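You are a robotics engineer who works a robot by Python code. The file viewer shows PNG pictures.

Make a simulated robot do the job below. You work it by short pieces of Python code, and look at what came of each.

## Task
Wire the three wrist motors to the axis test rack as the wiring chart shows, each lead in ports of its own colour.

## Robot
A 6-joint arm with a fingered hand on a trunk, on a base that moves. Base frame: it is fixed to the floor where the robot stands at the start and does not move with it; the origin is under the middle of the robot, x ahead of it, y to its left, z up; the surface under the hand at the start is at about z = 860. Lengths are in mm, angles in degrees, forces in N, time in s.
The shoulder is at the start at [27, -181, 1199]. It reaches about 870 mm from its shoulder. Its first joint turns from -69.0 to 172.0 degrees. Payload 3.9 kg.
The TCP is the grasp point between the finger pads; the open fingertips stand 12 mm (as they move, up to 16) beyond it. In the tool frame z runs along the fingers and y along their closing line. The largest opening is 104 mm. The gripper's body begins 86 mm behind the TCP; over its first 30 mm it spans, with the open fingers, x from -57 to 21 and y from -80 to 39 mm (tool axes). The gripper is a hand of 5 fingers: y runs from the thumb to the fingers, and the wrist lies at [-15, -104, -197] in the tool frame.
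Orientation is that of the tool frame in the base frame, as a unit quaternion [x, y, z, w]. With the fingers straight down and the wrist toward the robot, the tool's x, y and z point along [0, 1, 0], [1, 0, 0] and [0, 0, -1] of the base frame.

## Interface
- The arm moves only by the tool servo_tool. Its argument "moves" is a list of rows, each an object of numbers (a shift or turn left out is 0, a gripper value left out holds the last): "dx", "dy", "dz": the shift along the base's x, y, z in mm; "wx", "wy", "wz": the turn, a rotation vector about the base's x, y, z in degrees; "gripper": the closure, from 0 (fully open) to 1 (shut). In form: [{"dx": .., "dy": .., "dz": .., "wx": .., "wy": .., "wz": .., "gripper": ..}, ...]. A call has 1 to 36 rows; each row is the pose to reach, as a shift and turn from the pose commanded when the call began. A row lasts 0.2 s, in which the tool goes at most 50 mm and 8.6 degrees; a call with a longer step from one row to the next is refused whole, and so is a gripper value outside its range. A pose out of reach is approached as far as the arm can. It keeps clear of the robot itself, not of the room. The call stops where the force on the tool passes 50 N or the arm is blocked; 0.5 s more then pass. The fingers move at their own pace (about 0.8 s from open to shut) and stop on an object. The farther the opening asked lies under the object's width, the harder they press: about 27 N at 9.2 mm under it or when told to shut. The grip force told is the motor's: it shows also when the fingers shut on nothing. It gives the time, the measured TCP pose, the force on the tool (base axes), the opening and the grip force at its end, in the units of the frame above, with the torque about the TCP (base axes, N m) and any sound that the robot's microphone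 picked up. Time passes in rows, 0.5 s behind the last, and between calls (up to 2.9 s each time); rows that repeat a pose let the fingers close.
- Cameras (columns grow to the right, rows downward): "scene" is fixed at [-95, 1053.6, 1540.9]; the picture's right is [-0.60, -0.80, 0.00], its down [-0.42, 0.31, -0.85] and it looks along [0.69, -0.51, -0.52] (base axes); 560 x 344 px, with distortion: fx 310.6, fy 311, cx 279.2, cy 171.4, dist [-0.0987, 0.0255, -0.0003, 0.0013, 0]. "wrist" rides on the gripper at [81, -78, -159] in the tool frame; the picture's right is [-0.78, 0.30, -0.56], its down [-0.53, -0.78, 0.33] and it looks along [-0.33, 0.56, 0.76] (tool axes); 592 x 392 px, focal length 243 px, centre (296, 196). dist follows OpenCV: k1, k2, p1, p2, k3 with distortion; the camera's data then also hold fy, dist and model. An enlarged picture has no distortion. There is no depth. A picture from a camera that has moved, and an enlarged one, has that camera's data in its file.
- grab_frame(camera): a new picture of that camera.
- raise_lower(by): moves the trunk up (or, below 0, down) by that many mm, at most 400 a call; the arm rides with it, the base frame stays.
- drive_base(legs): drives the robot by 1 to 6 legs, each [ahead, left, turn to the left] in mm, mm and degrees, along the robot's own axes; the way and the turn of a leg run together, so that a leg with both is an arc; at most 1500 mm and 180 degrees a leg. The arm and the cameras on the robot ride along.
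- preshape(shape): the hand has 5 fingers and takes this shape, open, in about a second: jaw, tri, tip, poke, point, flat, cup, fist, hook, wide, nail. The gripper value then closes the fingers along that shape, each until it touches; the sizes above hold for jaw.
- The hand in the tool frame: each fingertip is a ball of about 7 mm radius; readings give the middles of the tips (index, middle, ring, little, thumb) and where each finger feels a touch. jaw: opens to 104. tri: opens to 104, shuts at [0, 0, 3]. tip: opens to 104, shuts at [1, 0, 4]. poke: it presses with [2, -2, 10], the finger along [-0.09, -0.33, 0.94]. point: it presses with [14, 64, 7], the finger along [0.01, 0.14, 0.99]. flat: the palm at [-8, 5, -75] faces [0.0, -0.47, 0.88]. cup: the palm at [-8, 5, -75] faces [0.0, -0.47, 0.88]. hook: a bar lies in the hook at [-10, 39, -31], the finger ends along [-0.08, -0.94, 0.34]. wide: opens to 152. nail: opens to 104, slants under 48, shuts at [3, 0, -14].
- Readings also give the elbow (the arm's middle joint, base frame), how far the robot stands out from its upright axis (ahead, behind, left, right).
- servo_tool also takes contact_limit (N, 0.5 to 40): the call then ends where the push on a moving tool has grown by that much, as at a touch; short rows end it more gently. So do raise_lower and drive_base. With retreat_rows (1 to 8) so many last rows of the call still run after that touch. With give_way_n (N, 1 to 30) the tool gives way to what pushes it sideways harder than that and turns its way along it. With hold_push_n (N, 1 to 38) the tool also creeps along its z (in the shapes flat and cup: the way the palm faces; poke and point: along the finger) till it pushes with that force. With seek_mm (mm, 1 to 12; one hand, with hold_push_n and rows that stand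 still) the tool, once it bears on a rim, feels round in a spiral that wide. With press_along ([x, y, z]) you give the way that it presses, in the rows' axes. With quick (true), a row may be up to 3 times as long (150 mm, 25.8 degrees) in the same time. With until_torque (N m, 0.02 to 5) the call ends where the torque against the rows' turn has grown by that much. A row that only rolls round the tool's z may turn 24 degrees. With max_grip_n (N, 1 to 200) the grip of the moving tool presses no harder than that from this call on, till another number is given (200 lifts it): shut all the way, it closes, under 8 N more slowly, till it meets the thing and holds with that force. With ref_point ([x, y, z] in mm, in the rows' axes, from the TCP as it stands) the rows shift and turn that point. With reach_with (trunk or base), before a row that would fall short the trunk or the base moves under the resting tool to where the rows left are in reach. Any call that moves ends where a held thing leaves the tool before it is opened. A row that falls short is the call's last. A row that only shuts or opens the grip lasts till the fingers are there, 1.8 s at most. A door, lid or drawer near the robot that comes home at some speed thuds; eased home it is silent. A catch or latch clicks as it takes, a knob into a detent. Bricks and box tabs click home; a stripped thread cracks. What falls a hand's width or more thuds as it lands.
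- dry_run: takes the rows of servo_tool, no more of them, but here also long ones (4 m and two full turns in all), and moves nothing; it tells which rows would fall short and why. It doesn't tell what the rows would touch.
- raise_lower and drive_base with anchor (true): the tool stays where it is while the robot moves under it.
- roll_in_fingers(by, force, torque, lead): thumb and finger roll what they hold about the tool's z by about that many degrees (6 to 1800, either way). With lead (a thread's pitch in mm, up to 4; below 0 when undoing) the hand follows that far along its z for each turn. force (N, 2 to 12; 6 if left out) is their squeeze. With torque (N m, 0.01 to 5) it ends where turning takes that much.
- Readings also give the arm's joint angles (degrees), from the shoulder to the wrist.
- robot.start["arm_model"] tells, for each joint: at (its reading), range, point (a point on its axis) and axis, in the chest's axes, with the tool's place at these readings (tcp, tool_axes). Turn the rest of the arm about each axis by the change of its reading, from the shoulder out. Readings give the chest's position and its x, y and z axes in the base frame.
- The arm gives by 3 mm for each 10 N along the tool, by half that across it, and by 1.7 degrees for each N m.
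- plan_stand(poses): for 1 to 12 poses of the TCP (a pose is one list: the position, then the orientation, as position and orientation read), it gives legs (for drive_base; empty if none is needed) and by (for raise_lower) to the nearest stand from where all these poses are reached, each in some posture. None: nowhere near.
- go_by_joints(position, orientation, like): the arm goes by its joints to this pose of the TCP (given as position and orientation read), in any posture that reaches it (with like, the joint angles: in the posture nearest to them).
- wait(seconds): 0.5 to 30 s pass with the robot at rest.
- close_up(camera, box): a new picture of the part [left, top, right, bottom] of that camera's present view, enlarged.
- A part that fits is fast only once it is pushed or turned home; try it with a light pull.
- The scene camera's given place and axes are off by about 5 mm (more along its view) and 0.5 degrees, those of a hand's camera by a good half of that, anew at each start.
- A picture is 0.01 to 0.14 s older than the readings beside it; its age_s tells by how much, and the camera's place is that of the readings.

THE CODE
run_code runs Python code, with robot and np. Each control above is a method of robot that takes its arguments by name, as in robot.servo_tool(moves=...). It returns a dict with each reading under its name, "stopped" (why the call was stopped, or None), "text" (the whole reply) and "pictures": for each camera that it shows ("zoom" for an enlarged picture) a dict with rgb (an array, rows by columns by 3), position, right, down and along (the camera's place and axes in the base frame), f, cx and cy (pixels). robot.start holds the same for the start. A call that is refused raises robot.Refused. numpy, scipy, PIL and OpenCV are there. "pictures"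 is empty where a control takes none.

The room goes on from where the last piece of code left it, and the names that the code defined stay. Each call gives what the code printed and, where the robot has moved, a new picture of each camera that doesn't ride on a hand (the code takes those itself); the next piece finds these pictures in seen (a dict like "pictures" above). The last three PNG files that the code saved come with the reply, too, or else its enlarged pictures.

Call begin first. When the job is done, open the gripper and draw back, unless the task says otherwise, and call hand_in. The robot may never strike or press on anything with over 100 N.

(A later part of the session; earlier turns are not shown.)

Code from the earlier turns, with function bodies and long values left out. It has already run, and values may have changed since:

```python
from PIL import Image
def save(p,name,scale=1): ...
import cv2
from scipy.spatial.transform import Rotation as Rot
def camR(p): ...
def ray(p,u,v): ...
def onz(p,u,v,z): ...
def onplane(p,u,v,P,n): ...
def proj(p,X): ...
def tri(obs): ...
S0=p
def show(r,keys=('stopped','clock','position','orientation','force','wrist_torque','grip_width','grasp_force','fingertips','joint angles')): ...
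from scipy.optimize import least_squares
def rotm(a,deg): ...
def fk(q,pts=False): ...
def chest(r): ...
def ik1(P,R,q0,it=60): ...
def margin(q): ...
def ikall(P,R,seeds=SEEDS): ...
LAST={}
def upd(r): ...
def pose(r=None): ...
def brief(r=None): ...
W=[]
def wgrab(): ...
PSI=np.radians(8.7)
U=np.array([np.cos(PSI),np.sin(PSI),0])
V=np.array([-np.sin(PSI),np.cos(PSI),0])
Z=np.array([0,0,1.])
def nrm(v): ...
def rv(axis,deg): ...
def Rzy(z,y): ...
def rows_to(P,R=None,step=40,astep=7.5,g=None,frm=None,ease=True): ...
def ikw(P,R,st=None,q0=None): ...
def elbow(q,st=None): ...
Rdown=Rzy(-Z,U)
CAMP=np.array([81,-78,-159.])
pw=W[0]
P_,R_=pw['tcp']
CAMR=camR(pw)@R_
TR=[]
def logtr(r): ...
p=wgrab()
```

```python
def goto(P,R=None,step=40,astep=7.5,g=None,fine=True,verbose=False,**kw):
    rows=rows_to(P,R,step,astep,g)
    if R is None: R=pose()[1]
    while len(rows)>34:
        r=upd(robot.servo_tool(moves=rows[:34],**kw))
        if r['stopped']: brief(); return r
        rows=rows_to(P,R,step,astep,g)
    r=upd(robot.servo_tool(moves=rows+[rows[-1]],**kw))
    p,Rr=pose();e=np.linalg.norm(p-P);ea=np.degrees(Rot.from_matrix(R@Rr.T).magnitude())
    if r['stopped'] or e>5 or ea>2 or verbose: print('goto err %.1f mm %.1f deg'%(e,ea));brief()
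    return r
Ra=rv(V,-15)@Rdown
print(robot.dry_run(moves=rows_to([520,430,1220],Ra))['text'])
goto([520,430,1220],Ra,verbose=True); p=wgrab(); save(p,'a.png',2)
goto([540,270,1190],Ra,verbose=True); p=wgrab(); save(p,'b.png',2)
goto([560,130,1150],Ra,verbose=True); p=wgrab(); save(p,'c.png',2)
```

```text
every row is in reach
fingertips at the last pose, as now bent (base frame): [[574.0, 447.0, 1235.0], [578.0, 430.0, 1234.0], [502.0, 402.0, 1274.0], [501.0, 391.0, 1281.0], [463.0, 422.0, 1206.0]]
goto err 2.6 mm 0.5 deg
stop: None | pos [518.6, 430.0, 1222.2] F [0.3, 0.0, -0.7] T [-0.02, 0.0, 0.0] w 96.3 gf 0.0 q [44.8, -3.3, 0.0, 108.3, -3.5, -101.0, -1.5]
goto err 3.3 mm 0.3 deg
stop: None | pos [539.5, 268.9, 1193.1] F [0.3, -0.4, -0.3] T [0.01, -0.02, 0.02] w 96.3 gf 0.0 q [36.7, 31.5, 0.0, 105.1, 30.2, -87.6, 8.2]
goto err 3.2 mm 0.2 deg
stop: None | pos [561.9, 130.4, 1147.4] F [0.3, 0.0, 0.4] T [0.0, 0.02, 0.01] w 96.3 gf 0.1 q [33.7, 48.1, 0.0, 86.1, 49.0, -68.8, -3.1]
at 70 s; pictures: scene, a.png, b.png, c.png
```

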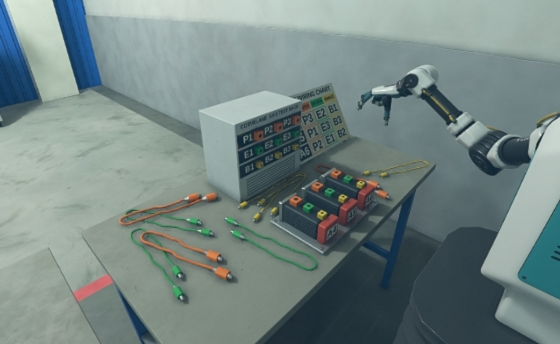

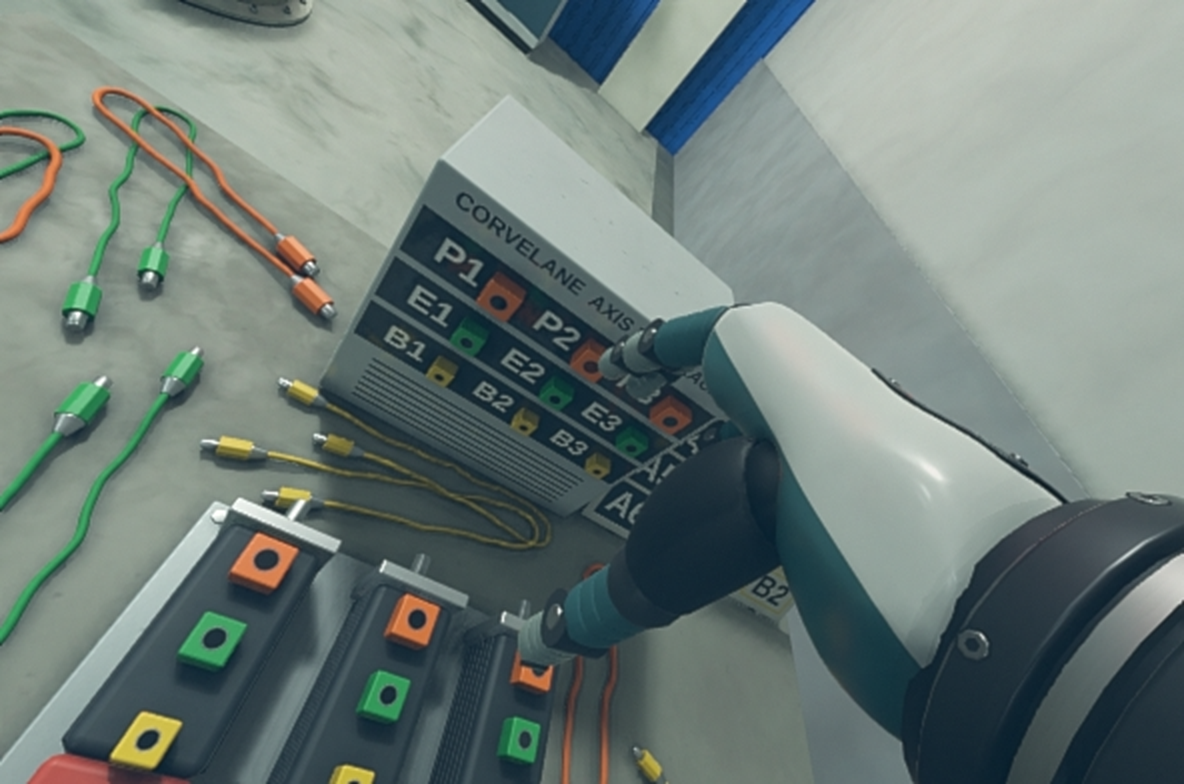

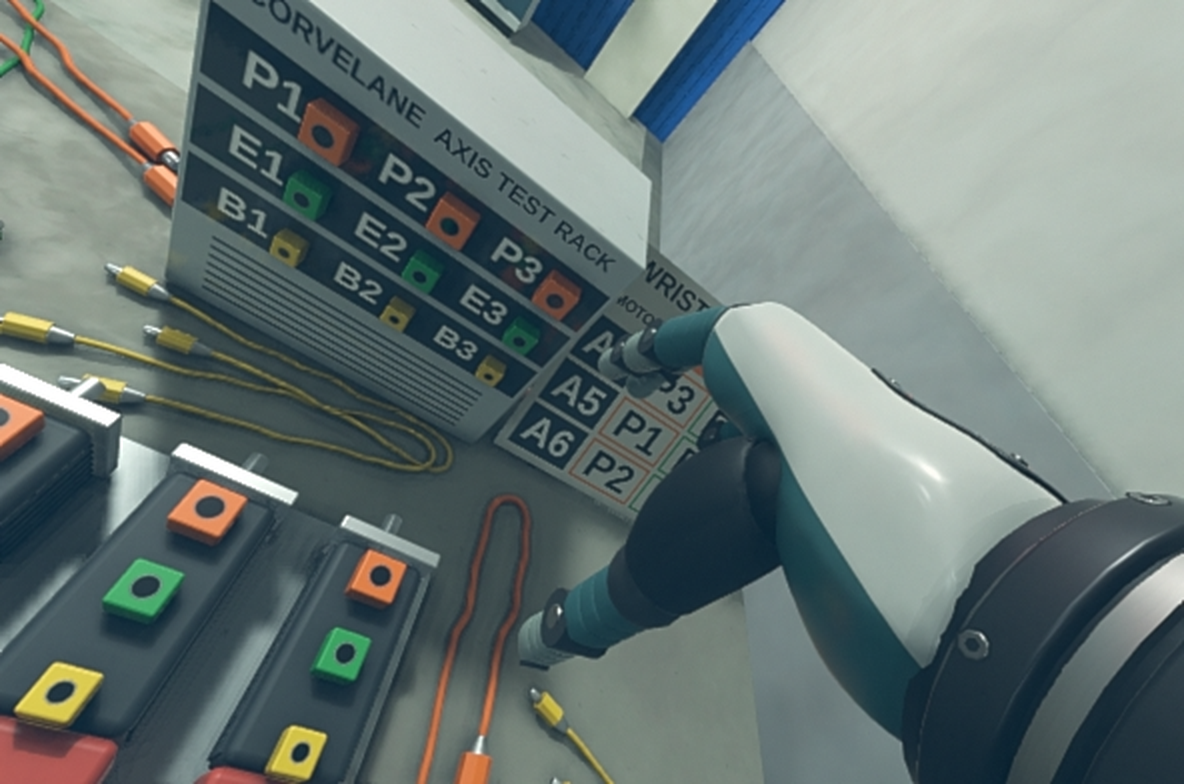

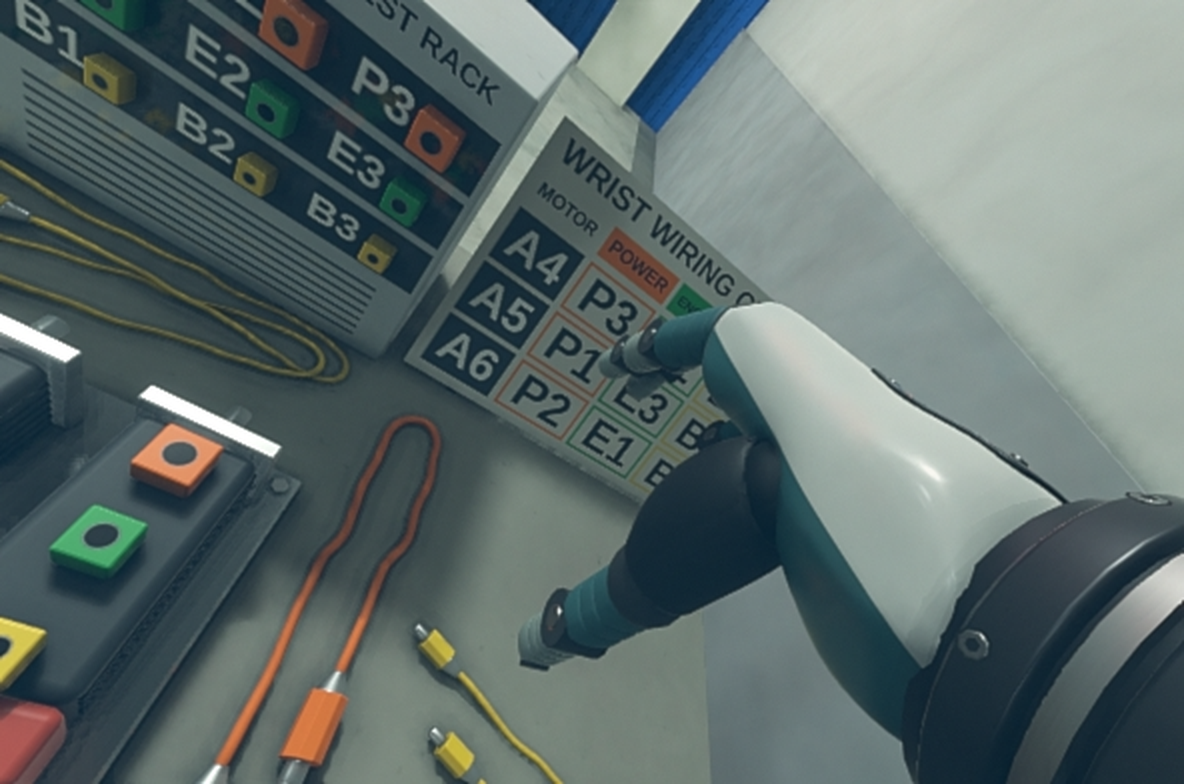

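```python
a,b,c=W[2],W[3],W[4]
obs={'P1':[(a,497,299),(b,323,134)],'P2':[(b,450,226),(c,286,33),(a,588,366)],'P3':[(a,669,419),(b,553,300),(c,429,142)],
'E1':[(a,466,341),(b,302,198)],'E2':[(a,554,396),(b,419,276),(c,266,112)],'E3':[(a,630,445),(b,518,340),(c,399,206)],
'B1':[(a,439,376),(b,286,251),(c,103,81)],'B2':[(a,523,424),(b,394,319),(c,251,178)],'B3':[(a,596,467),(b,488,374),(c,373,257)],
'A4P':[(a,267,560),(W[0],486,611),(W[1],442,610)],'A4E':[(a,215,638),(W[0],465,667),(W[1],422,656)],'A4B':[(a,148,739),(W[0],440,730),(W[1],400,706)],
'A5P':[(a,416,620),(b,211,508)],'A5E':[(a,387,694),(b,146,587),(W[0],562,702)],'A5B':[(b,60,692),(W[0],545,762),(W[1],488,734)],
'A6P':[(b,380,576),(c,180,454),(W[0],655,680)],'A6E':[(a,524,741),(b,345,653),(c,101,536)],'A6B':[(b,301,752),(W[1],565,757)]}
PORT={}
def uvz(X): X=np.array(X,float); return np.array([X@U,X@V,X[2]])
def xyz(u,v,z): return u*U+v*V+z*Z
for k,o in obs.items():
    X,e=tri([(p,u/2,v/2) for p,u,v in o]);PORT[k]=X;print(k,X,uvz(X),e)
for k,o in dict(rack_tl=[(a,441,162),(W[0],628,335),(W[1],546,391)],rack_tr=[(b,647,262),(c,535,100)],rack_bl=[(a,320,385),(b,163,281)],rack_br=[(a,566,517),(b,473,443),(c,378,358)],rack_back=[(a,508,96),(W[0],668,208)]).items():
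    X,e=tri([(p,u/2,v/2) for p,u,v in o]);print(k,X,uvz(X),e)
```

```text
P1 [ 736.   512.2 1101.2] [ 805.   395.  1101.2] [0.3, 0.3]
P2 [ 751.2  411.9 1100.8] [ 804.9  293.6 1100.8] [1.1, 0.5, 0.6]
P3 [ 767.1  313.8 1103. ] [ 805.8  194.1 1103. ] [1.4, 0.7, 0.8]
E1 [ 733.3  510.4 1044.2] [ 802.   393.6 1044.2] [0.1, 0.1]
E2 [ 751.6  412.2 1043.6] [ 805.3  293.8 1043.6] [1.5, 1.0, 0.7]
E3 [ 769.5  313.4 1043.7] [ 808.   193.4 1043.7] [1.3, 0.4, 0.9]
B1 [733.4 509.5 986.1] [802.  392.7 986.1] [0.5, 0.4, 0.2]
B2 [752.4 411.8 984.7] [806.1 293.3 984.7] [1.6, 1.5, 0.4]
B3 [770.7 313.7 985.6] [809.3 193.6 985.6] [1.6, 0.7, 1.0]
A4P [525.4 512.2 957.5] [596.8 426.8 957.5] [0.2, 1.0, 1.1]
A4E [474.2 503.3 958.8] [544.9 425.8 958.8] [0.2, 0.9, 1.0]
A4B [423.4 494.3 957.1] [493.3 424.6 957.1] [0.2, 1.0, 1.2]
A5P [546.8 398.9 954.1] [600.8 311.6 954.1] [0.4, 0.4]
A5E [495.4 390.2 955.5] [548.7 310.8 955.5] [0.5, 0.2, 0.3]
A5B [443.7 380.9 956.7] [496.2 309.4 956.7] [0.2, 1.2, 1.3]
A6P [567.  286.3 956.8] [603.8 197.2 956.8] [0.6, 0.4, 0.3]
A6E [514.9 277.1 958.3] [550.9 196.  958.3] [1.1, 0.2, 0.8]
A6B [464.5 267.3 957.6] [499.6 194.  957.6] [0.2, 0.2]
rack_tl [ 733.8  602.9 1165.9] [ 816.5  485.  1165.9] [1.4, 2.5, 1.2]
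rack_tr [ 798.5  275.5 1167.4] [ 830.9  151.5 1167.4] [3.3, 3.3]
rack_bl [730.  602.3 857.5] [812.7 485.  857.5] [1.9, 1.9]
rack_br [786.7 272.  867. ] [818.8 149.9 867. ] [0.4, 0.5, 0.5]
rack_back [ 924.4  638.1 1167.1] [1010.3  490.9 1167.1] [0.6, 0.6]
at 70 s; pictures: none, as the robot has not moved
```

```python
def wcam(P=None,R=None):
    if P is None: P,R=pose()
    M=CAMR@R.T
    return dict(position=P+R@CAMP,right=M[0],down=M[1],along=M[2],f=243.3,cx=296.,cy=196.)
def zoom(cam,X,half=30,ref=None):
    ref=ref or (wcam() if cam=='wrist' else S0)
    Wd,Hd=(592,392) if cam=='wrist' else (560,344)
    if (np.array(X)-ref['position'])@ref['along']<20: return None
    u,v=proj(ref,X);hw=half*Wd/Hd
    if u<3 or u>Wd-3 or v<3 or v>Hd-3: return None
    l=min(max(u-hw,0),Wd-2*hw);t=min(max(v-half,0),Hd-2*half)
    p=dict(robot.close_up(camera=cam,box=[int(l),int(t),int(l+2*hw),int(t+2*half)])['pictures']['zoom']);p['tcp']=pose();p['cam']=cam;p['base']=LAST['robot x, y, heading']
    return p
def rectify(p,X,e1,e2,half=22,res=0.2):
    g=np.arange(-half,half+1e-6,res);A,B=np.meshgrid(g,g)
    pts=np.array(X)+A.reshape(-1,1)*e1+B.reshape(-1,1)*e2
    uv=proj(p,pts).reshape(len(g),len(g),2).astype(np.float32)-0.5
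    return cv2.remap(np.asarray(p['rgb']),uv[...,0],uv[...,1],cv2.INTER_LINEAR),g
def kind(k): return k[0] if k[0]!='A' else k[2]
def portaxes(k): return (-V,-U) if k[0]=='A' else (-V,-Z)
HR={'P':8,'E':7,'B':6}
def colness(im,kd):
    im=im.astype(float);R_,G_,B_=im[...,0],im[...,1],im[...,2]
    return {'P':R_-B_,'E':G_-R_,'B':(R_+G_)/2-B_}[kd]
def findhole(p,k,X=None,srch=9):
    X=PORT[k] if X is None else X
    e1,e2=portaxes(k);im,g=rectify(p,X,e1,e2);c=colness(im,kind(k)).astype(np.float32)
    r0=HR[kind(k)];n=int((r0+3)/0.2);yy,xx=np.mgrid[-n:n+1,-n:n+1];rr=np.hypot(xx,yy)*0.2
    K=(np.clip((rr-r0)/0.8,-1,1)*((rr<r0+2.8)&(rr>r0-2.8))).astype(np.float32);m=(K!=0)
    K[K>0]/=K[K>0].sum();K[K<0]/=-K[K<0].sum()
    s=cv2.filter2D(c,-1,K);A,B=np.meshgrid(g,g);s[np.hypot(A,B)>srch]=-1e9
    i,j=np.unravel_index(s.argmax(),s.shape)
    Xh=X+g[j]*e1+g[i]*e2
    vis=im.copy();cv2.circle(vis,(int(j),int(i)),int(r0/0.2),(255,255,255),1);cv2.putText(vis,'%s %.0f'%(k,s[i,j]),(2,14),0,0.5,(255,255,255),1)
    return Xh,float(s[i,j]),vis
def mosaic(ims,n=6,name='a.png'):
    h=max(i.shape[0] for i in ims);w=max(i.shape[1] for i in ims);rows=(len(ims)+n-1)//n
    M=np.zeros((rows*h,min(n,len(ims))*w,3),'uint8')
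    for k,i in enumerate(ims): M[(k//n)*h:(k//n)*h+i.shape[0],(k%n)*w:(k%n)*w+i.shape[1]]=i
    Image.fromarray(M).save(name)
def occluded(X):
    u,v=proj(wcam(),X)
    poly=np.array([[285,170],[360,135],[400,138],[592,235],[592,392],[430,392],[425,335],[385,295],[300,340],[250,340],[250,305],[305,245],[320,215],[290,200]],np.float32)
    return cv2.pointPolygonTest(poly,(float(u),float(v)),False)>0
OBS=[];VIEW=[0]
def survey(keys=None,half=32):
    vs=[];VIEW[0]+=1
    for k in keys or PORT:
        if occluded(PORT[k]): continue
        p=zoom('wrist',PORT[k],half)
        if p is None: continue
        Xh,s,vis=findhole(p,k);vs.append(vis)
        OBS.append(dict(k=k,view=VIEW[0],cam={q:p[q] for q in('position','right','down','along','f','cx','cy')},uv=proj(p,Xh),s=s,tcp=p['tcp']))
    return vs
vs=survey();mosaic(vs)
```

```text
at 74 s; pictures: a.png
```

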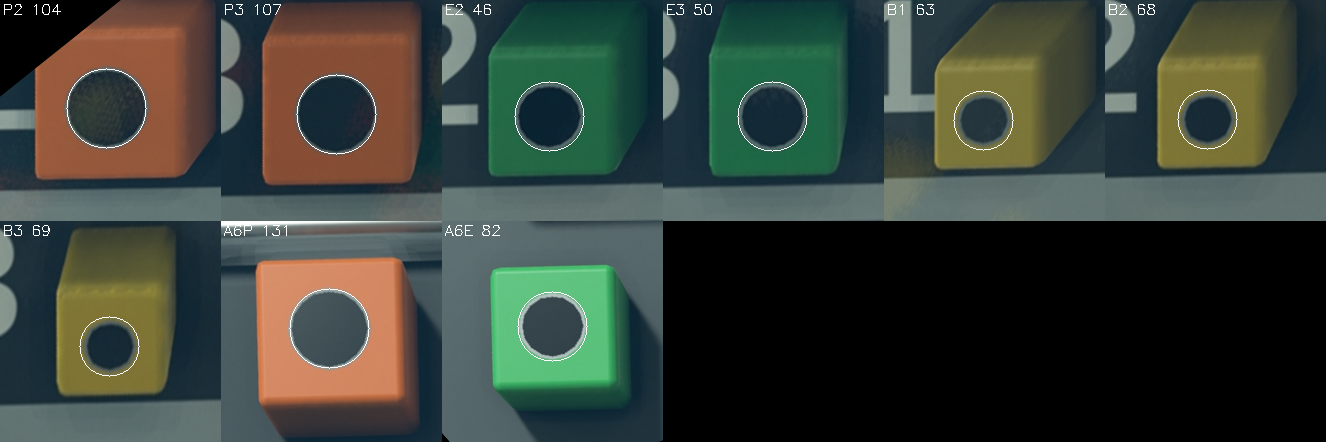

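```python
HR.update(P=7.8,E=6.6,B=5.4)
def tryview(P,R):
    q=np.array(LAST['joint angles']);p0,R0_=pose();w=Rot.from_matrix(R@R0_.T).as_rotvec();mn=999;ez=9999
    for s in np.linspace(0.1,1,10):
        q,e=ikw(p0+(np.array(P)-p0)*s,Rot.from_rotvec(w*s).as_matrix()@R0_,q0=q)
        if e>1: return False,q
        mn=min(mn,margin(q));ez=min(ez,elbow(q)[2,2])
    return (mn,ez),q
views=[(xyz(600,200,1130),rv(Z,20)@rv(V,-30)@Rdown),(xyz(620,270,1120),rv(Z,-15)@rv(V,-25)@Rdown),(xyz(560,300,1130),rv(Z,-25)@rv(V,-5)@Rdown),
(xyz(520,330,1130),rv(Z,15)@rv(V,-5)@Rdown),(xyz(500,180,1130),rv(Z,0)@rv(V,0)@Rdown),(xyz(620,230,1160),rv(Z,35)@rv(V,-15)@Rdown),(xyz(660,280,1150),rv(Z,10)@rv(V,-35)@Rdown)]
allv=[]
for P,R in views:
    ok,q=tryview(P,R);print(ok,q)
    if ok and ok[0]>2 and ok[1]>1070:
        goto(P,R);robot.wait(seconds=0.5);upd(robot.wait(seconds=0.5));allv+=[cv2.resize(v,(130,130)) for v in survey()]
mosaic(allv,n=12)
```

```text
(45.77124592072049, np.float64(1123.1131403057632)) [ 25.2  38.4   0.   98.2  56.6 -56.3 -14.5]
(25.715938239668375, np.float64(1073.5584225433038)) [ 30.4   2.7   0.   98.4 -11.8 -68.3  12.9]
(17.132991672263884, np.float64(1077.321549435307)) [ 37.6  -3.5   0.  100.  -20.2 -97.9  16.1]
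(10.044298998728934, np.float64(1083.492279761315)) [  32.     8.4    0.   115.1   18.9 -105.    -4.9]
(10.202362959021642, np.float64(1085.0583812983618)) [ 27.7  37.3   0.  110.8  37.1 -97.4  12.5]
(19.421387599673324, np.float64(1129.217484778773)) [ 48.4  28.    0.   80.8  54.9 -86.6 -30. ]
(31.494932958327723, np.float64(1091.7278268845048)) [ 32.6  15.2   0.   96.4  25.3 -57.3  -7.4]
at 116 s; pictures: scene, a.png
```

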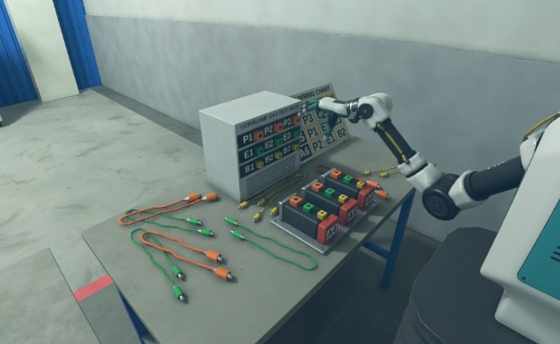

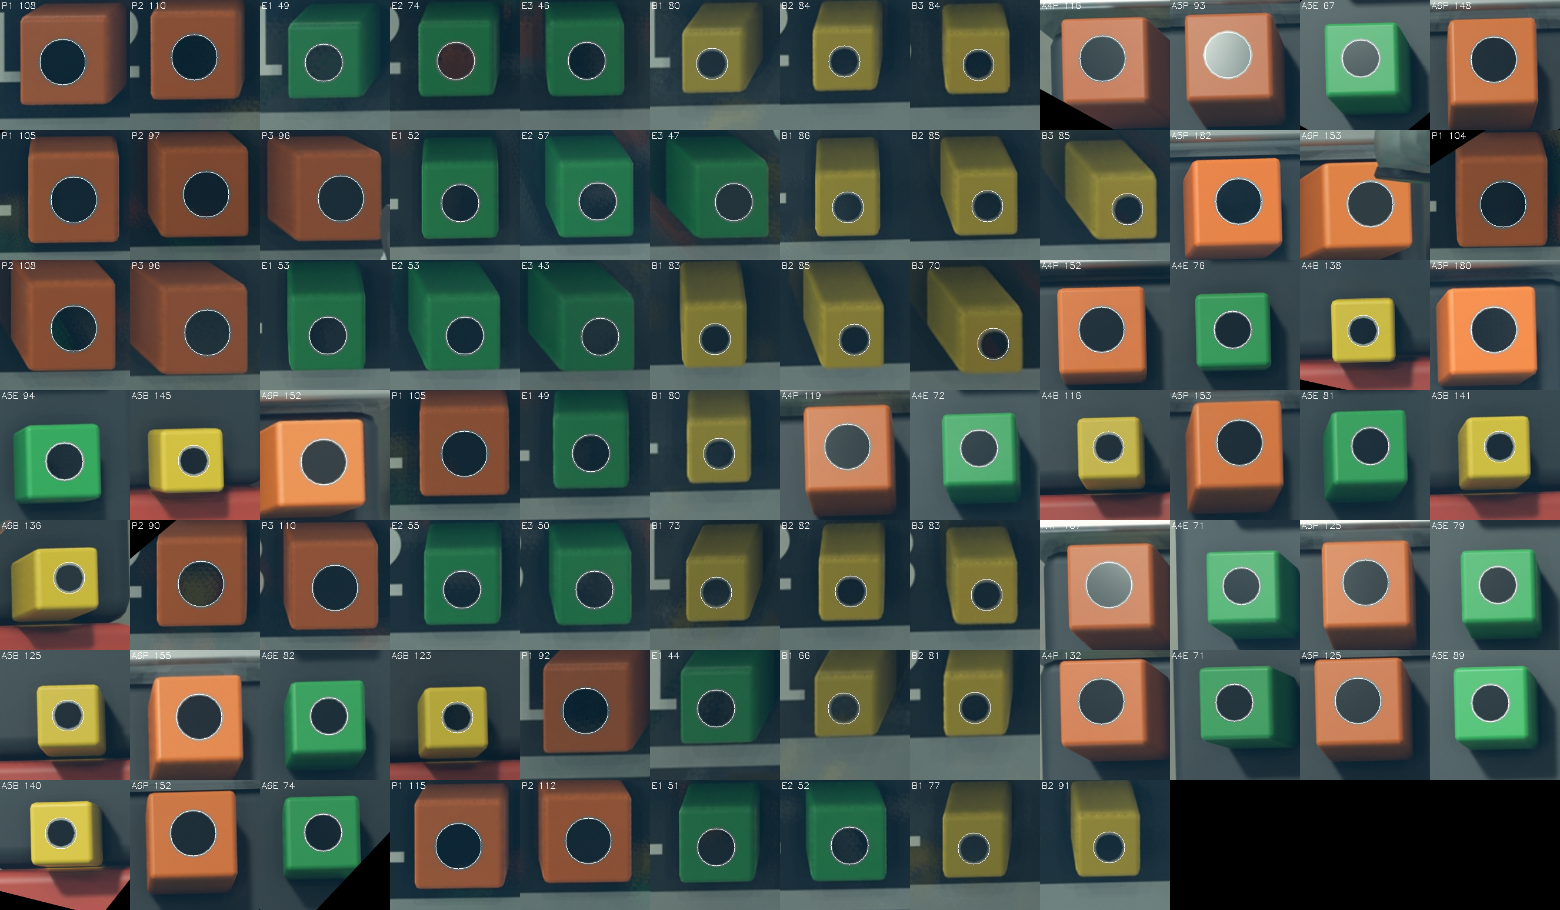

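```python
np.set_printoptions(precision=2)
for v in range(1,VIEW[0]+1):
    oo=[o for o in OBS if o['view']==v];o=oo[0];P_,R_=o['tcp'];print(v,R_.T@(o['cam']['position']-P_),np.degrees(Rot.from_matrix(CAMR.T@camR(o['cam'])@R_).as_rotvec()),np.ptp([x['cam']['position'] for x in oo],axis=0))
KEYS=list(PORT)
def corr(cam,m):
    Rc=camR(cam);c=dict(cam);c['position']=np.array(cam['position'])+Rc.T@m[:3]
    Rn=Rot.from_rotvec(np.radians(m[3:6])).as_matrix().T@Rc;c['right'],c['down'],c['along']=Rn;return c
NV=VIEW[0]
def res(x,sp=0.6,sa=0.12):
    X=x[:54].reshape(18,3);m=x[54:60];pv=x[60:].reshape(NV,6);out=[]
    for o in OBS:
        c=corr(o['cam'],m+pv[o['view']-1]);out.append((proj(c,X[KEYS.index(o['k'])])-o['uv'])/o['cam']['f']*243/0.15)
    return np.r_[np.concatenate(out),m[:3]/3,m[3:]/0.3,(pv[:,:3]/sp).ravel(),(pv[:,3:]/sa).ravel()]
x0=np.r_[np.array([PORT[k] for k in KEYS]).ravel(),np.zeros(6+6*NV)]
s=least_squares(res,x0,loss='soft_l1');x=s.x
print('rms px',np.sqrt(np.mean(res(x)[:2*len(OBS)]**2))*0.15,'mount',x[54:60]);print(x[60:].reshape(NV,6))
cov=np.linalg.inv(s.jac.T@s.jac);print('sd mount',np.sqrt(np.diag(cov))[54:60])
for i,k in enumerate(KEYS): print(k,uvz(x[3*i:3*i+3]))
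```

```text
1 [  82.69  -79.49 -157.6 ] [ 0.15 -0.1   0.04] [0.  0.  0.1]
2 [  81.49  -79.68 -158.76] [ 0.07 -0.1  -0.06] [0.  0.1 0.1]
3 [  81.14  -81.26 -159.62] [-0.07 -0.09  0.09] [0.  0.  0.1]
4 [  81.46  -79.71 -159.2 ] [ 0.03 -0.21  0.05] [0.  0.  0.1]
5 [  80.19  -78.1  -159.39] [-0.18 -0.1   0.05] [0. 0. 0.]
6 [  80.59  -79.77 -158.28] [-0.08 -0.04 -0.05] [0. 0. 0.]
7 [  82.35  -78.39 -158.37] [ 0.  -0.1 -0.1] [0.  0.1 0. ]
8 [  83.11  -78.82 -157.15] [-0.02 -0.16  0.12] [0.1 0.  0. ]
rms px 0.0391195959341765 mount [-5.1  -1.68 -0.92  0.15 -0.06  0.08]
[[ 0.12  0.21 -0.98 -0.    0.02 -0.  ]
 [ 0.46  0.16  0.65 -0.04 -0.05  0.02]
 [-0.38 -0.39  0.46  0.06 -0.01  0.07]
 [ 0.25  0.14 -0.23 -0.03  0.14 -0.08]
 [-0.28  0.07 -0.25  0.02 -0.05  0.06]
 [-0.31 -0.89  0.41  0.1  -0.03 -0.04]
 [-0.42  0.24  0.09 -0.02 -0.03 -0.03]
 [ 0.48 -0.01 -0.37 -0.04  0.05  0.02]]
sd mount [1.43 1.15 1.17 0.17 0.14 0.14]
P1 [ 796.61  397.74 1103.48]
P2 [ 799.62  298.3  1103.33]
P3 [ 802.42  198.7  1103.21]
E1 [ 796.84  397.78 1045.61]
E2 [ 799.72  298.19 1045.55]
E3 [ 802.29  198.74 1045.59]
B1 [796.84 397.76 987.83]
B2 [799.58 298.23 987.85]
B3 [802.42 198.68 987.73]
A4P [597.12 432.34 957.26]
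A4E [545.28 430.96 957.27]
A4B [493.44 429.46 957.9 ]
A5P [599.96 317.75 957.71]
A5E [548.2  316.4  957.71]
A5B [496.44 314.98 957.95]
A6P [603.11 203.3  957.72]
A6E [551.2  201.92 958.  ]
A6B [499.57 200.47 957.79]
at 116 s; pictures: none, as the robot has not moved
```

```python
def grid(g):
    psi=np.radians(g[0]);u=np.array([np.cos(psi),np.sin(psi),0]);v=np.array([-np.sin(psi),np.cos(psi),0]);o={}
    for k in KEYS:
        if k[0]=='A': o[k]=g[4:7]-v*115*(int(k[1])-5)-u*52*('PEB'.index(k[2])-1)
        else: o[k]=g[1:4]-v*100*(int(k[1])-2)-Z*58*('PEB'.index(k[0])-1)
    return o
def res2(x,sp=0.6,sa=0.1):
    G=grid(x[:7]);m=x[7:13];pv=x[13:].reshape(NV,6);out=[]
    for o in OBS:
        c=corr(o['cam'],m+pv[o['view']-1]);out.append((proj(c,G[o['k']])-o['uv'])/o['cam']['f']*243/0.07)
    return np.r_[np.concatenate(out),m[:3]/3,m[3:]/0.3,(pv[:,:3]/sp).ravel(),(pv[:,3:]/sa).ravel()]
x0=np.r_[10.3,PORT['E2'],PORT['A5E'],np.zeros(6+6*NV)]
s=least_squares(res2,x0,loss='soft_l1');x2=s.x
print('rms px',np.sqrt(np.mean(res2(x2)[:2*len(OBS)]**2))*0.07,'mount',x2[7:13],x2[:7]);print(x2[13:].reshape(NV,6))
cov=np.linalg.inv(s.jac.T@s.jac);print('sd',np.sqrt(np.diag(cov))[:13])
MOUNT=x2[7:13].copy();PORT=grid(x2[:7]);PSI=np.radians(x2[0]);U=np.array([np.cos(PSI),np.sin(PSI),0]);V=np.array([-np.sin(PSI),np.cos(PSI),0]);Rdown=Rzy(-Z,U)
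for k in KEYS: print(k,uvz(PORT[k]))
goto(xyz(560,100,1200),rv(V,-15)@Rdown)
SO=[];vs=[]
for k in KEYS:
    p=zoom('scene',PORT[k],22);Xh,sc,vis=findhole(p,k,srch=20);vs.append(vis);SO.append(dict(k=k,cam={q:p[q] for q in('position','right','down','along','f','cx','cy')},uv=proj(p,Xh),s=sc))
mosaic(vs)
```

```text
rms px 0.04614611359079577 mount [-5.53 -0.95 -1.48  0.18 -0.03  0.13] [  10.21  745.99  415.87 1044.51  493.71  395.85  956.11]
[[ 0.57  0.72 -0.83 -0.    0.04 -0.02]
 [ 0.88  0.19  0.56 -0.07 -0.1   0.03]
 [-0.7  -0.58  0.43  0.04  0.02  0.07]
 [ 0.04  0.18 -0.19 -0.02  0.14 -0.08]
 [-1.01 -0.1  -0.31  0.03 -0.02  0.05]
 [-0.28 -0.82  0.48  0.07 -0.05 -0.06]
 [-0.24  0.41  0.16  0.01 -0.06 -0.01]
 [ 0.52 -0.21 -0.53 -0.04  0.05  0.01]]
sd [0.14 0.79 0.98 1.47 0.79 0.87 1.47 1.28 0.99 1.03 0.1  0.09 0.09]
P1 [ 807.89  377.07 1102.51]
P2 [ 807.89  277.07 1102.51]
P3 [ 807.89  177.07 1102.51]
E1 [ 807.89  377.07 1044.51]
E2 [ 807.89  277.07 1044.51]
E3 [ 807.89  177.07 1044.51]
B1 [807.89 377.07 986.51]
B2 [807.89 277.07 986.51]
B3 [807.89 177.07 986.51]
A4P [608.06 417.08 956.11]
A4E [556.06 417.08 956.11]
A4B [504.06 417.08 956.11]
A5P [608.06 302.08 956.11]
A5E [556.06 302.08 956.11]
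A5B [504.06 302.08 956.11]
A6P [608.06 187.08 956.11]
A6E [556.06 187.08 956.11]
A6B [504.06 187.08 956.11]
at 124 s; pictures: scene, a.png
```

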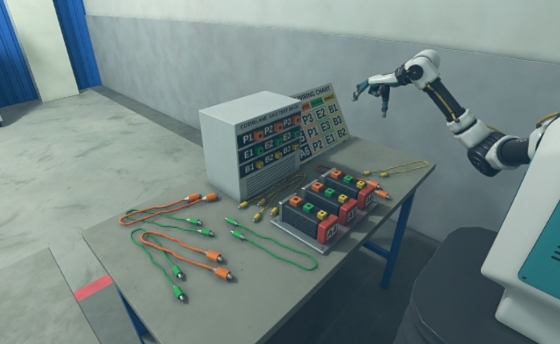

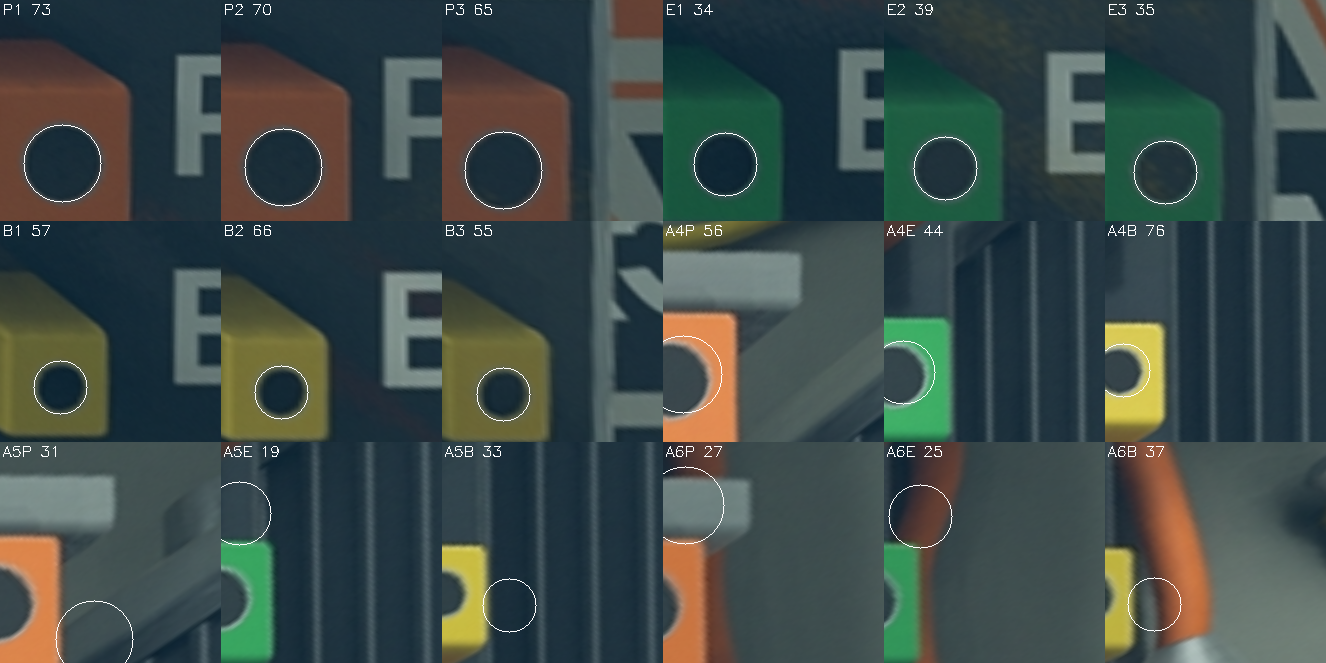

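```python
SO=[o for o in SO if o['k'][0]!='A'];vs=[]
for k in KEYS[9:]:
    X=PORT[k]+V*(20+3*(int(k[1])-4))-U*8
    p=zoom('scene',X,22);Xh,sc,vis=findhole(p,k,X=X,srch=9);vs.append(vis);SO.append(dict(k=k,cam={q:p[q] for q in('position','right','down','along','f','cx','cy')},uv=proj(p,Xh),s=sc))
mosaic(vs)
def res3(m): return np.r_[np.concatenate([(proj(corr(o['cam'],m),PORT[o['k']])-o['uv'])/o['cam']['f']*310/0.05 for o in SO]),m[:3]/10,m[3:]/1]
s=least_squares(res3,np.zeros(6),loss='soft_l1');SM=s.x;print(SM,np.sqrt(np.mean(res3(SM)[:36]**2))*0.05)
S0c=corr(S0,SM)
PL0=dict(o1a=(485,493),o1b=(527,492),g1a=(486,553),g1b=(515,580),o2a=(535,640),o2b=(558,683),g2a=(443,678),g2b=(447,730),g3a=(577,551),g3b=(592,585),y1=(608,512),y2=(653,504),y3=(642,542),y4=(686,527),o3a=(932,460),o3b=(957,486),y5=(917,432),y6=(961,437))
for n,(u,v) in PL0.items(): print(n,uvz(onz(S0c,u/2.5,v/2.5,870)))
for n,(u,v) in dict(tab_far_left=(205,582),tab_near_right=(1090,408),tab_far_right=(885,340),tabedge=(640,858),rack_fl=(602,504),rack_bl=(522,458),rack_fr=(750,425),plate_nl=(808,634),plate_fl=(677,555),plate_nr=(945,510)).items():
    print(n,uvz(onz(S0c,u/2.5,v/2.5,860)))
print(uvz(list(LAST['robot x, y, heading'][:2])+[0]),LAST['robot x, y, heading'])
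```

```text
[ 2.54 -1.82  4.33  0.6   0.21  0.01] 0.022650239767892006
o1a [968.74 576.46 870.  ]
o1b [924.86 531.19 870.  ]
g1a [849.52 654.81 870.  ]
g1b [776.77 659.52 870.  ]
o2a [673.74 705.38 870.  ]
o2b [603.4  727.17 870.  ]
g2a [701.26 812.68 870.  ]
g2b [637.   847.82 870.  ]
g3a [763.92 567.13 870.  ]
g3b [697.88 597.06 870.  ]
y1 [799.2  480.53 870.  ]
y2 [766.01 422.61 870.  ]
y3 [714.28 493.84 870.  ]
y4 [693.49 428.88 870.  ]
o3a [524.85  36.54 870.  ]
o3b [460.8  76.2 870. ]
y5 [586.51 -25.04 870.  ]
y6 [523.36 -61.73 870.  ]
tab_far_left [1082.6   949.72  860.  ]
tab_near_right [ 399.13 -341.21  860.  ]
tab_far_right [ 837.59 -339.02  860.  ]
tabedge [396.56 800.18 860.  ]
rack_fl [831.01 465.1  860.  ]
rack_bl [1021.11  471.82  860.  ]
rack_fr [818.96 137.4  860.  ]
plate_nl [452.28 470.24 860.  ]
plate_fl [668.93 472.27 860.  ]
plate_nr [450.38 131.1  860.  ]
[  9.81 565.11   0.  ] [-90.5, 557.9, 8.9]
at 128 s; pictures: a.png
```

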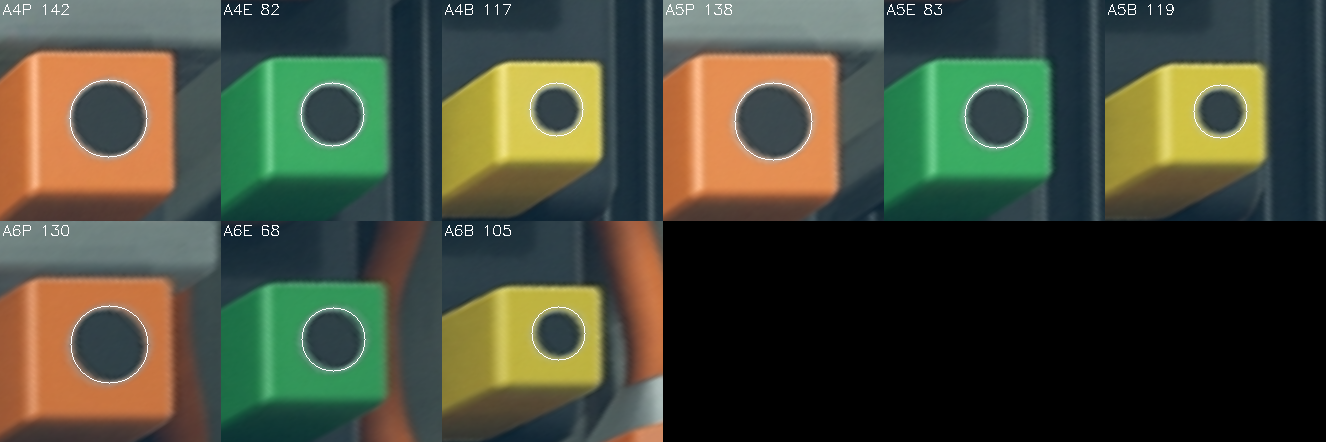

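```python
def zc(cam,X,half=30):
    p=zoom(cam,X,half,ref=(corr(wcam(),MOUNT) if cam=='wrist' else S0c))
    if p is None: return None
    return corr(p,MOUNT if cam=='wrist' else SM)
def wfull(): return corr(wgrab(),MOUNT)
def topview(p,uc,vc,z,half=60,res=0.15,grid_=10):
    im,g=rectify(p,xyz(uc,vc,z),-V,-U,half,res);im=im.copy()
    for t in np.arange(np.ceil((vc-half)/grid_)*grid_,vc+half,grid_):
        j=int((half-(t-vc))/res);cv2.line(im,(j,0),(j,8),(255,255,255),1)
        if t%(2*grid_)==0: cv2.putText(im,'%d'%t,(j-12,22),0,0.4,(255,255,255),1)
    for t in np.arange(np.ceil((uc-half)/grid_)*grid_,uc+half,grid_):
        i=int((half-(t-uc))/res);cv2.line(im,(0,i),(8,i),(255,255,255),1)
        if t%(2*grid_)==0: cv2.putText(im,'%d'%t,(10,i+4),0,0.4,(255,255,255),1)
    return im
P=xyz(620,-20,1020);R=rv(V,5)@Rdown
print(tryview(P,R))
goto(xyz(600,-10,1100),R);goto(P,R,verbose=True)
p=wfull();save(p,'a.png',2);print(uvz(p['position']))
ims=[]
for uc,vc,z in((525,36,872),(586,-25,868)):
    q=zc('wrist',xyz(uc,vc,z),55);ims.append(topview(q,uc,vc,z,50))
mosaic(ims,name='b.png')
```

```text
(False, array([ 84.18,  30.72,   0.  ,   2.  ,  25.21, -53.45, -43.38]))
goto err 68.5 mm 0.3 deg
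stop: None | pos [596.5, 94.7, 1086.1] F [-0.3, 0.5, -0.3] T [0.01, 0.04, -0.03] w 96.3 gf 0.0 q [80.3, 32.4, 0.0, 12.5, 23.5, -67.5, -36.5]
[ 537.07   73.65 1250.12]
at 136 s; pictures: scene, a.png, b.png
```

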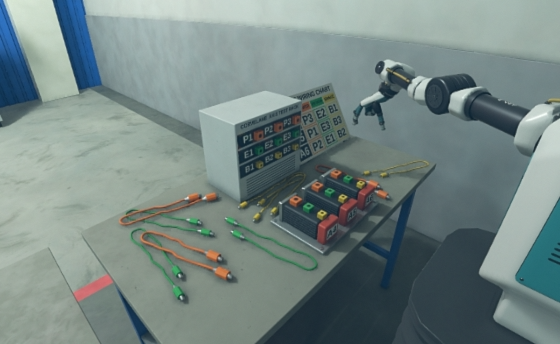

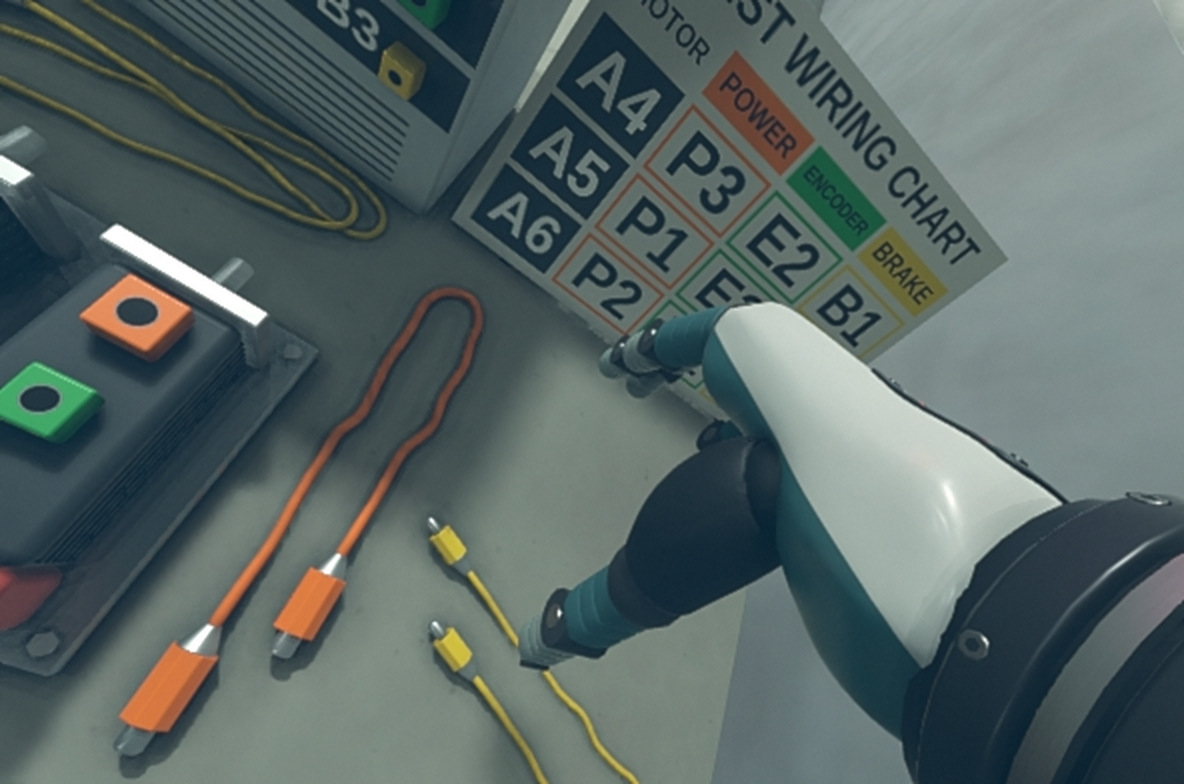

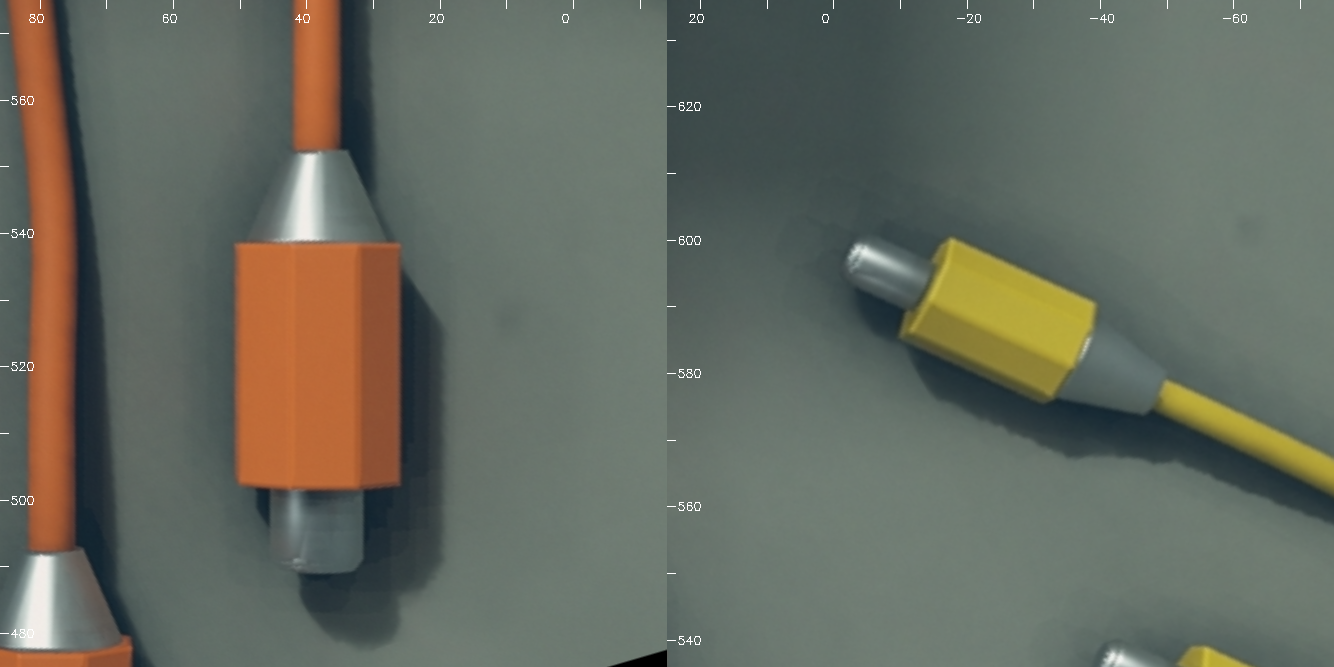

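```python
goto(xyz(560,60,1130),rv(V,-5)@Rdown)
def drawpts(p,pts,col=(255,0,0),sc=2,im=None,rad=2):
    if im is None: im=cv2.resize(np.asarray(p['rgb']),None,fx=sc,fy=sc,interpolation=cv2.INTER_CUBIC)
    for X in pts:
        u,v=proj(p,X)
        if abs(u)<5000 and abs(v)<5000: cv2.circle(im,(int(u*sc),int(v*sc)),rad,col,-1)
    return im
print(robot.start['pictures']['scene'].keys())
# trunk: start picture with rings at radius 200 / 284
im=None
for zz,col in((860,(255,0,0)),(700,(0,255,0)),(300,(0,128,255))):
    for rad in (200,284):
        im=drawpts(S0c,[np.array([-1.6+rad*np.cos(t),-2.4+rad*np.sin(t),zz]) for t in np.radians(np.arange(0,360,5))],col,2.5,im,1)
Image.fromarray(im).save('a.png')
p=corr(robot.close_up(camera='scene',box=[400,170,560,344])['pictures']['zoom'],SM);save(p,'b.png',2)
p=zc('scene',pose()[0]+Z*110-U*50,36);save(p,'c.png',2);HP=p
print(uvz(onz(S0c,122/2.5,620/2.5,860)),uvz(onz(S0c,255/2.5,858/2.5,860)))
```

```text
goto err 90.0 mm 9.4 deg
stop: None | pos [593.9, 98.2, 1089.6] F [0.4, 0.2, 0.7] T [0.0, 0.03, 0.0] w 96.3 gf 0.1 q [87.4, 32.3, 0.0, 0.4, 21.4, -61.6, -39.6]
dict_keys(['position', 'right', 'down', 'along', 'f', 'cx', 'cy', 'fy', 'dist', 'model', 'age_s', 'rgb'])
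[1084.72 1053.2   860.  ] [ 647.22 1050.43  860.  ]
at 141 s; pictures: scene, a.png, b.png, c.png
```

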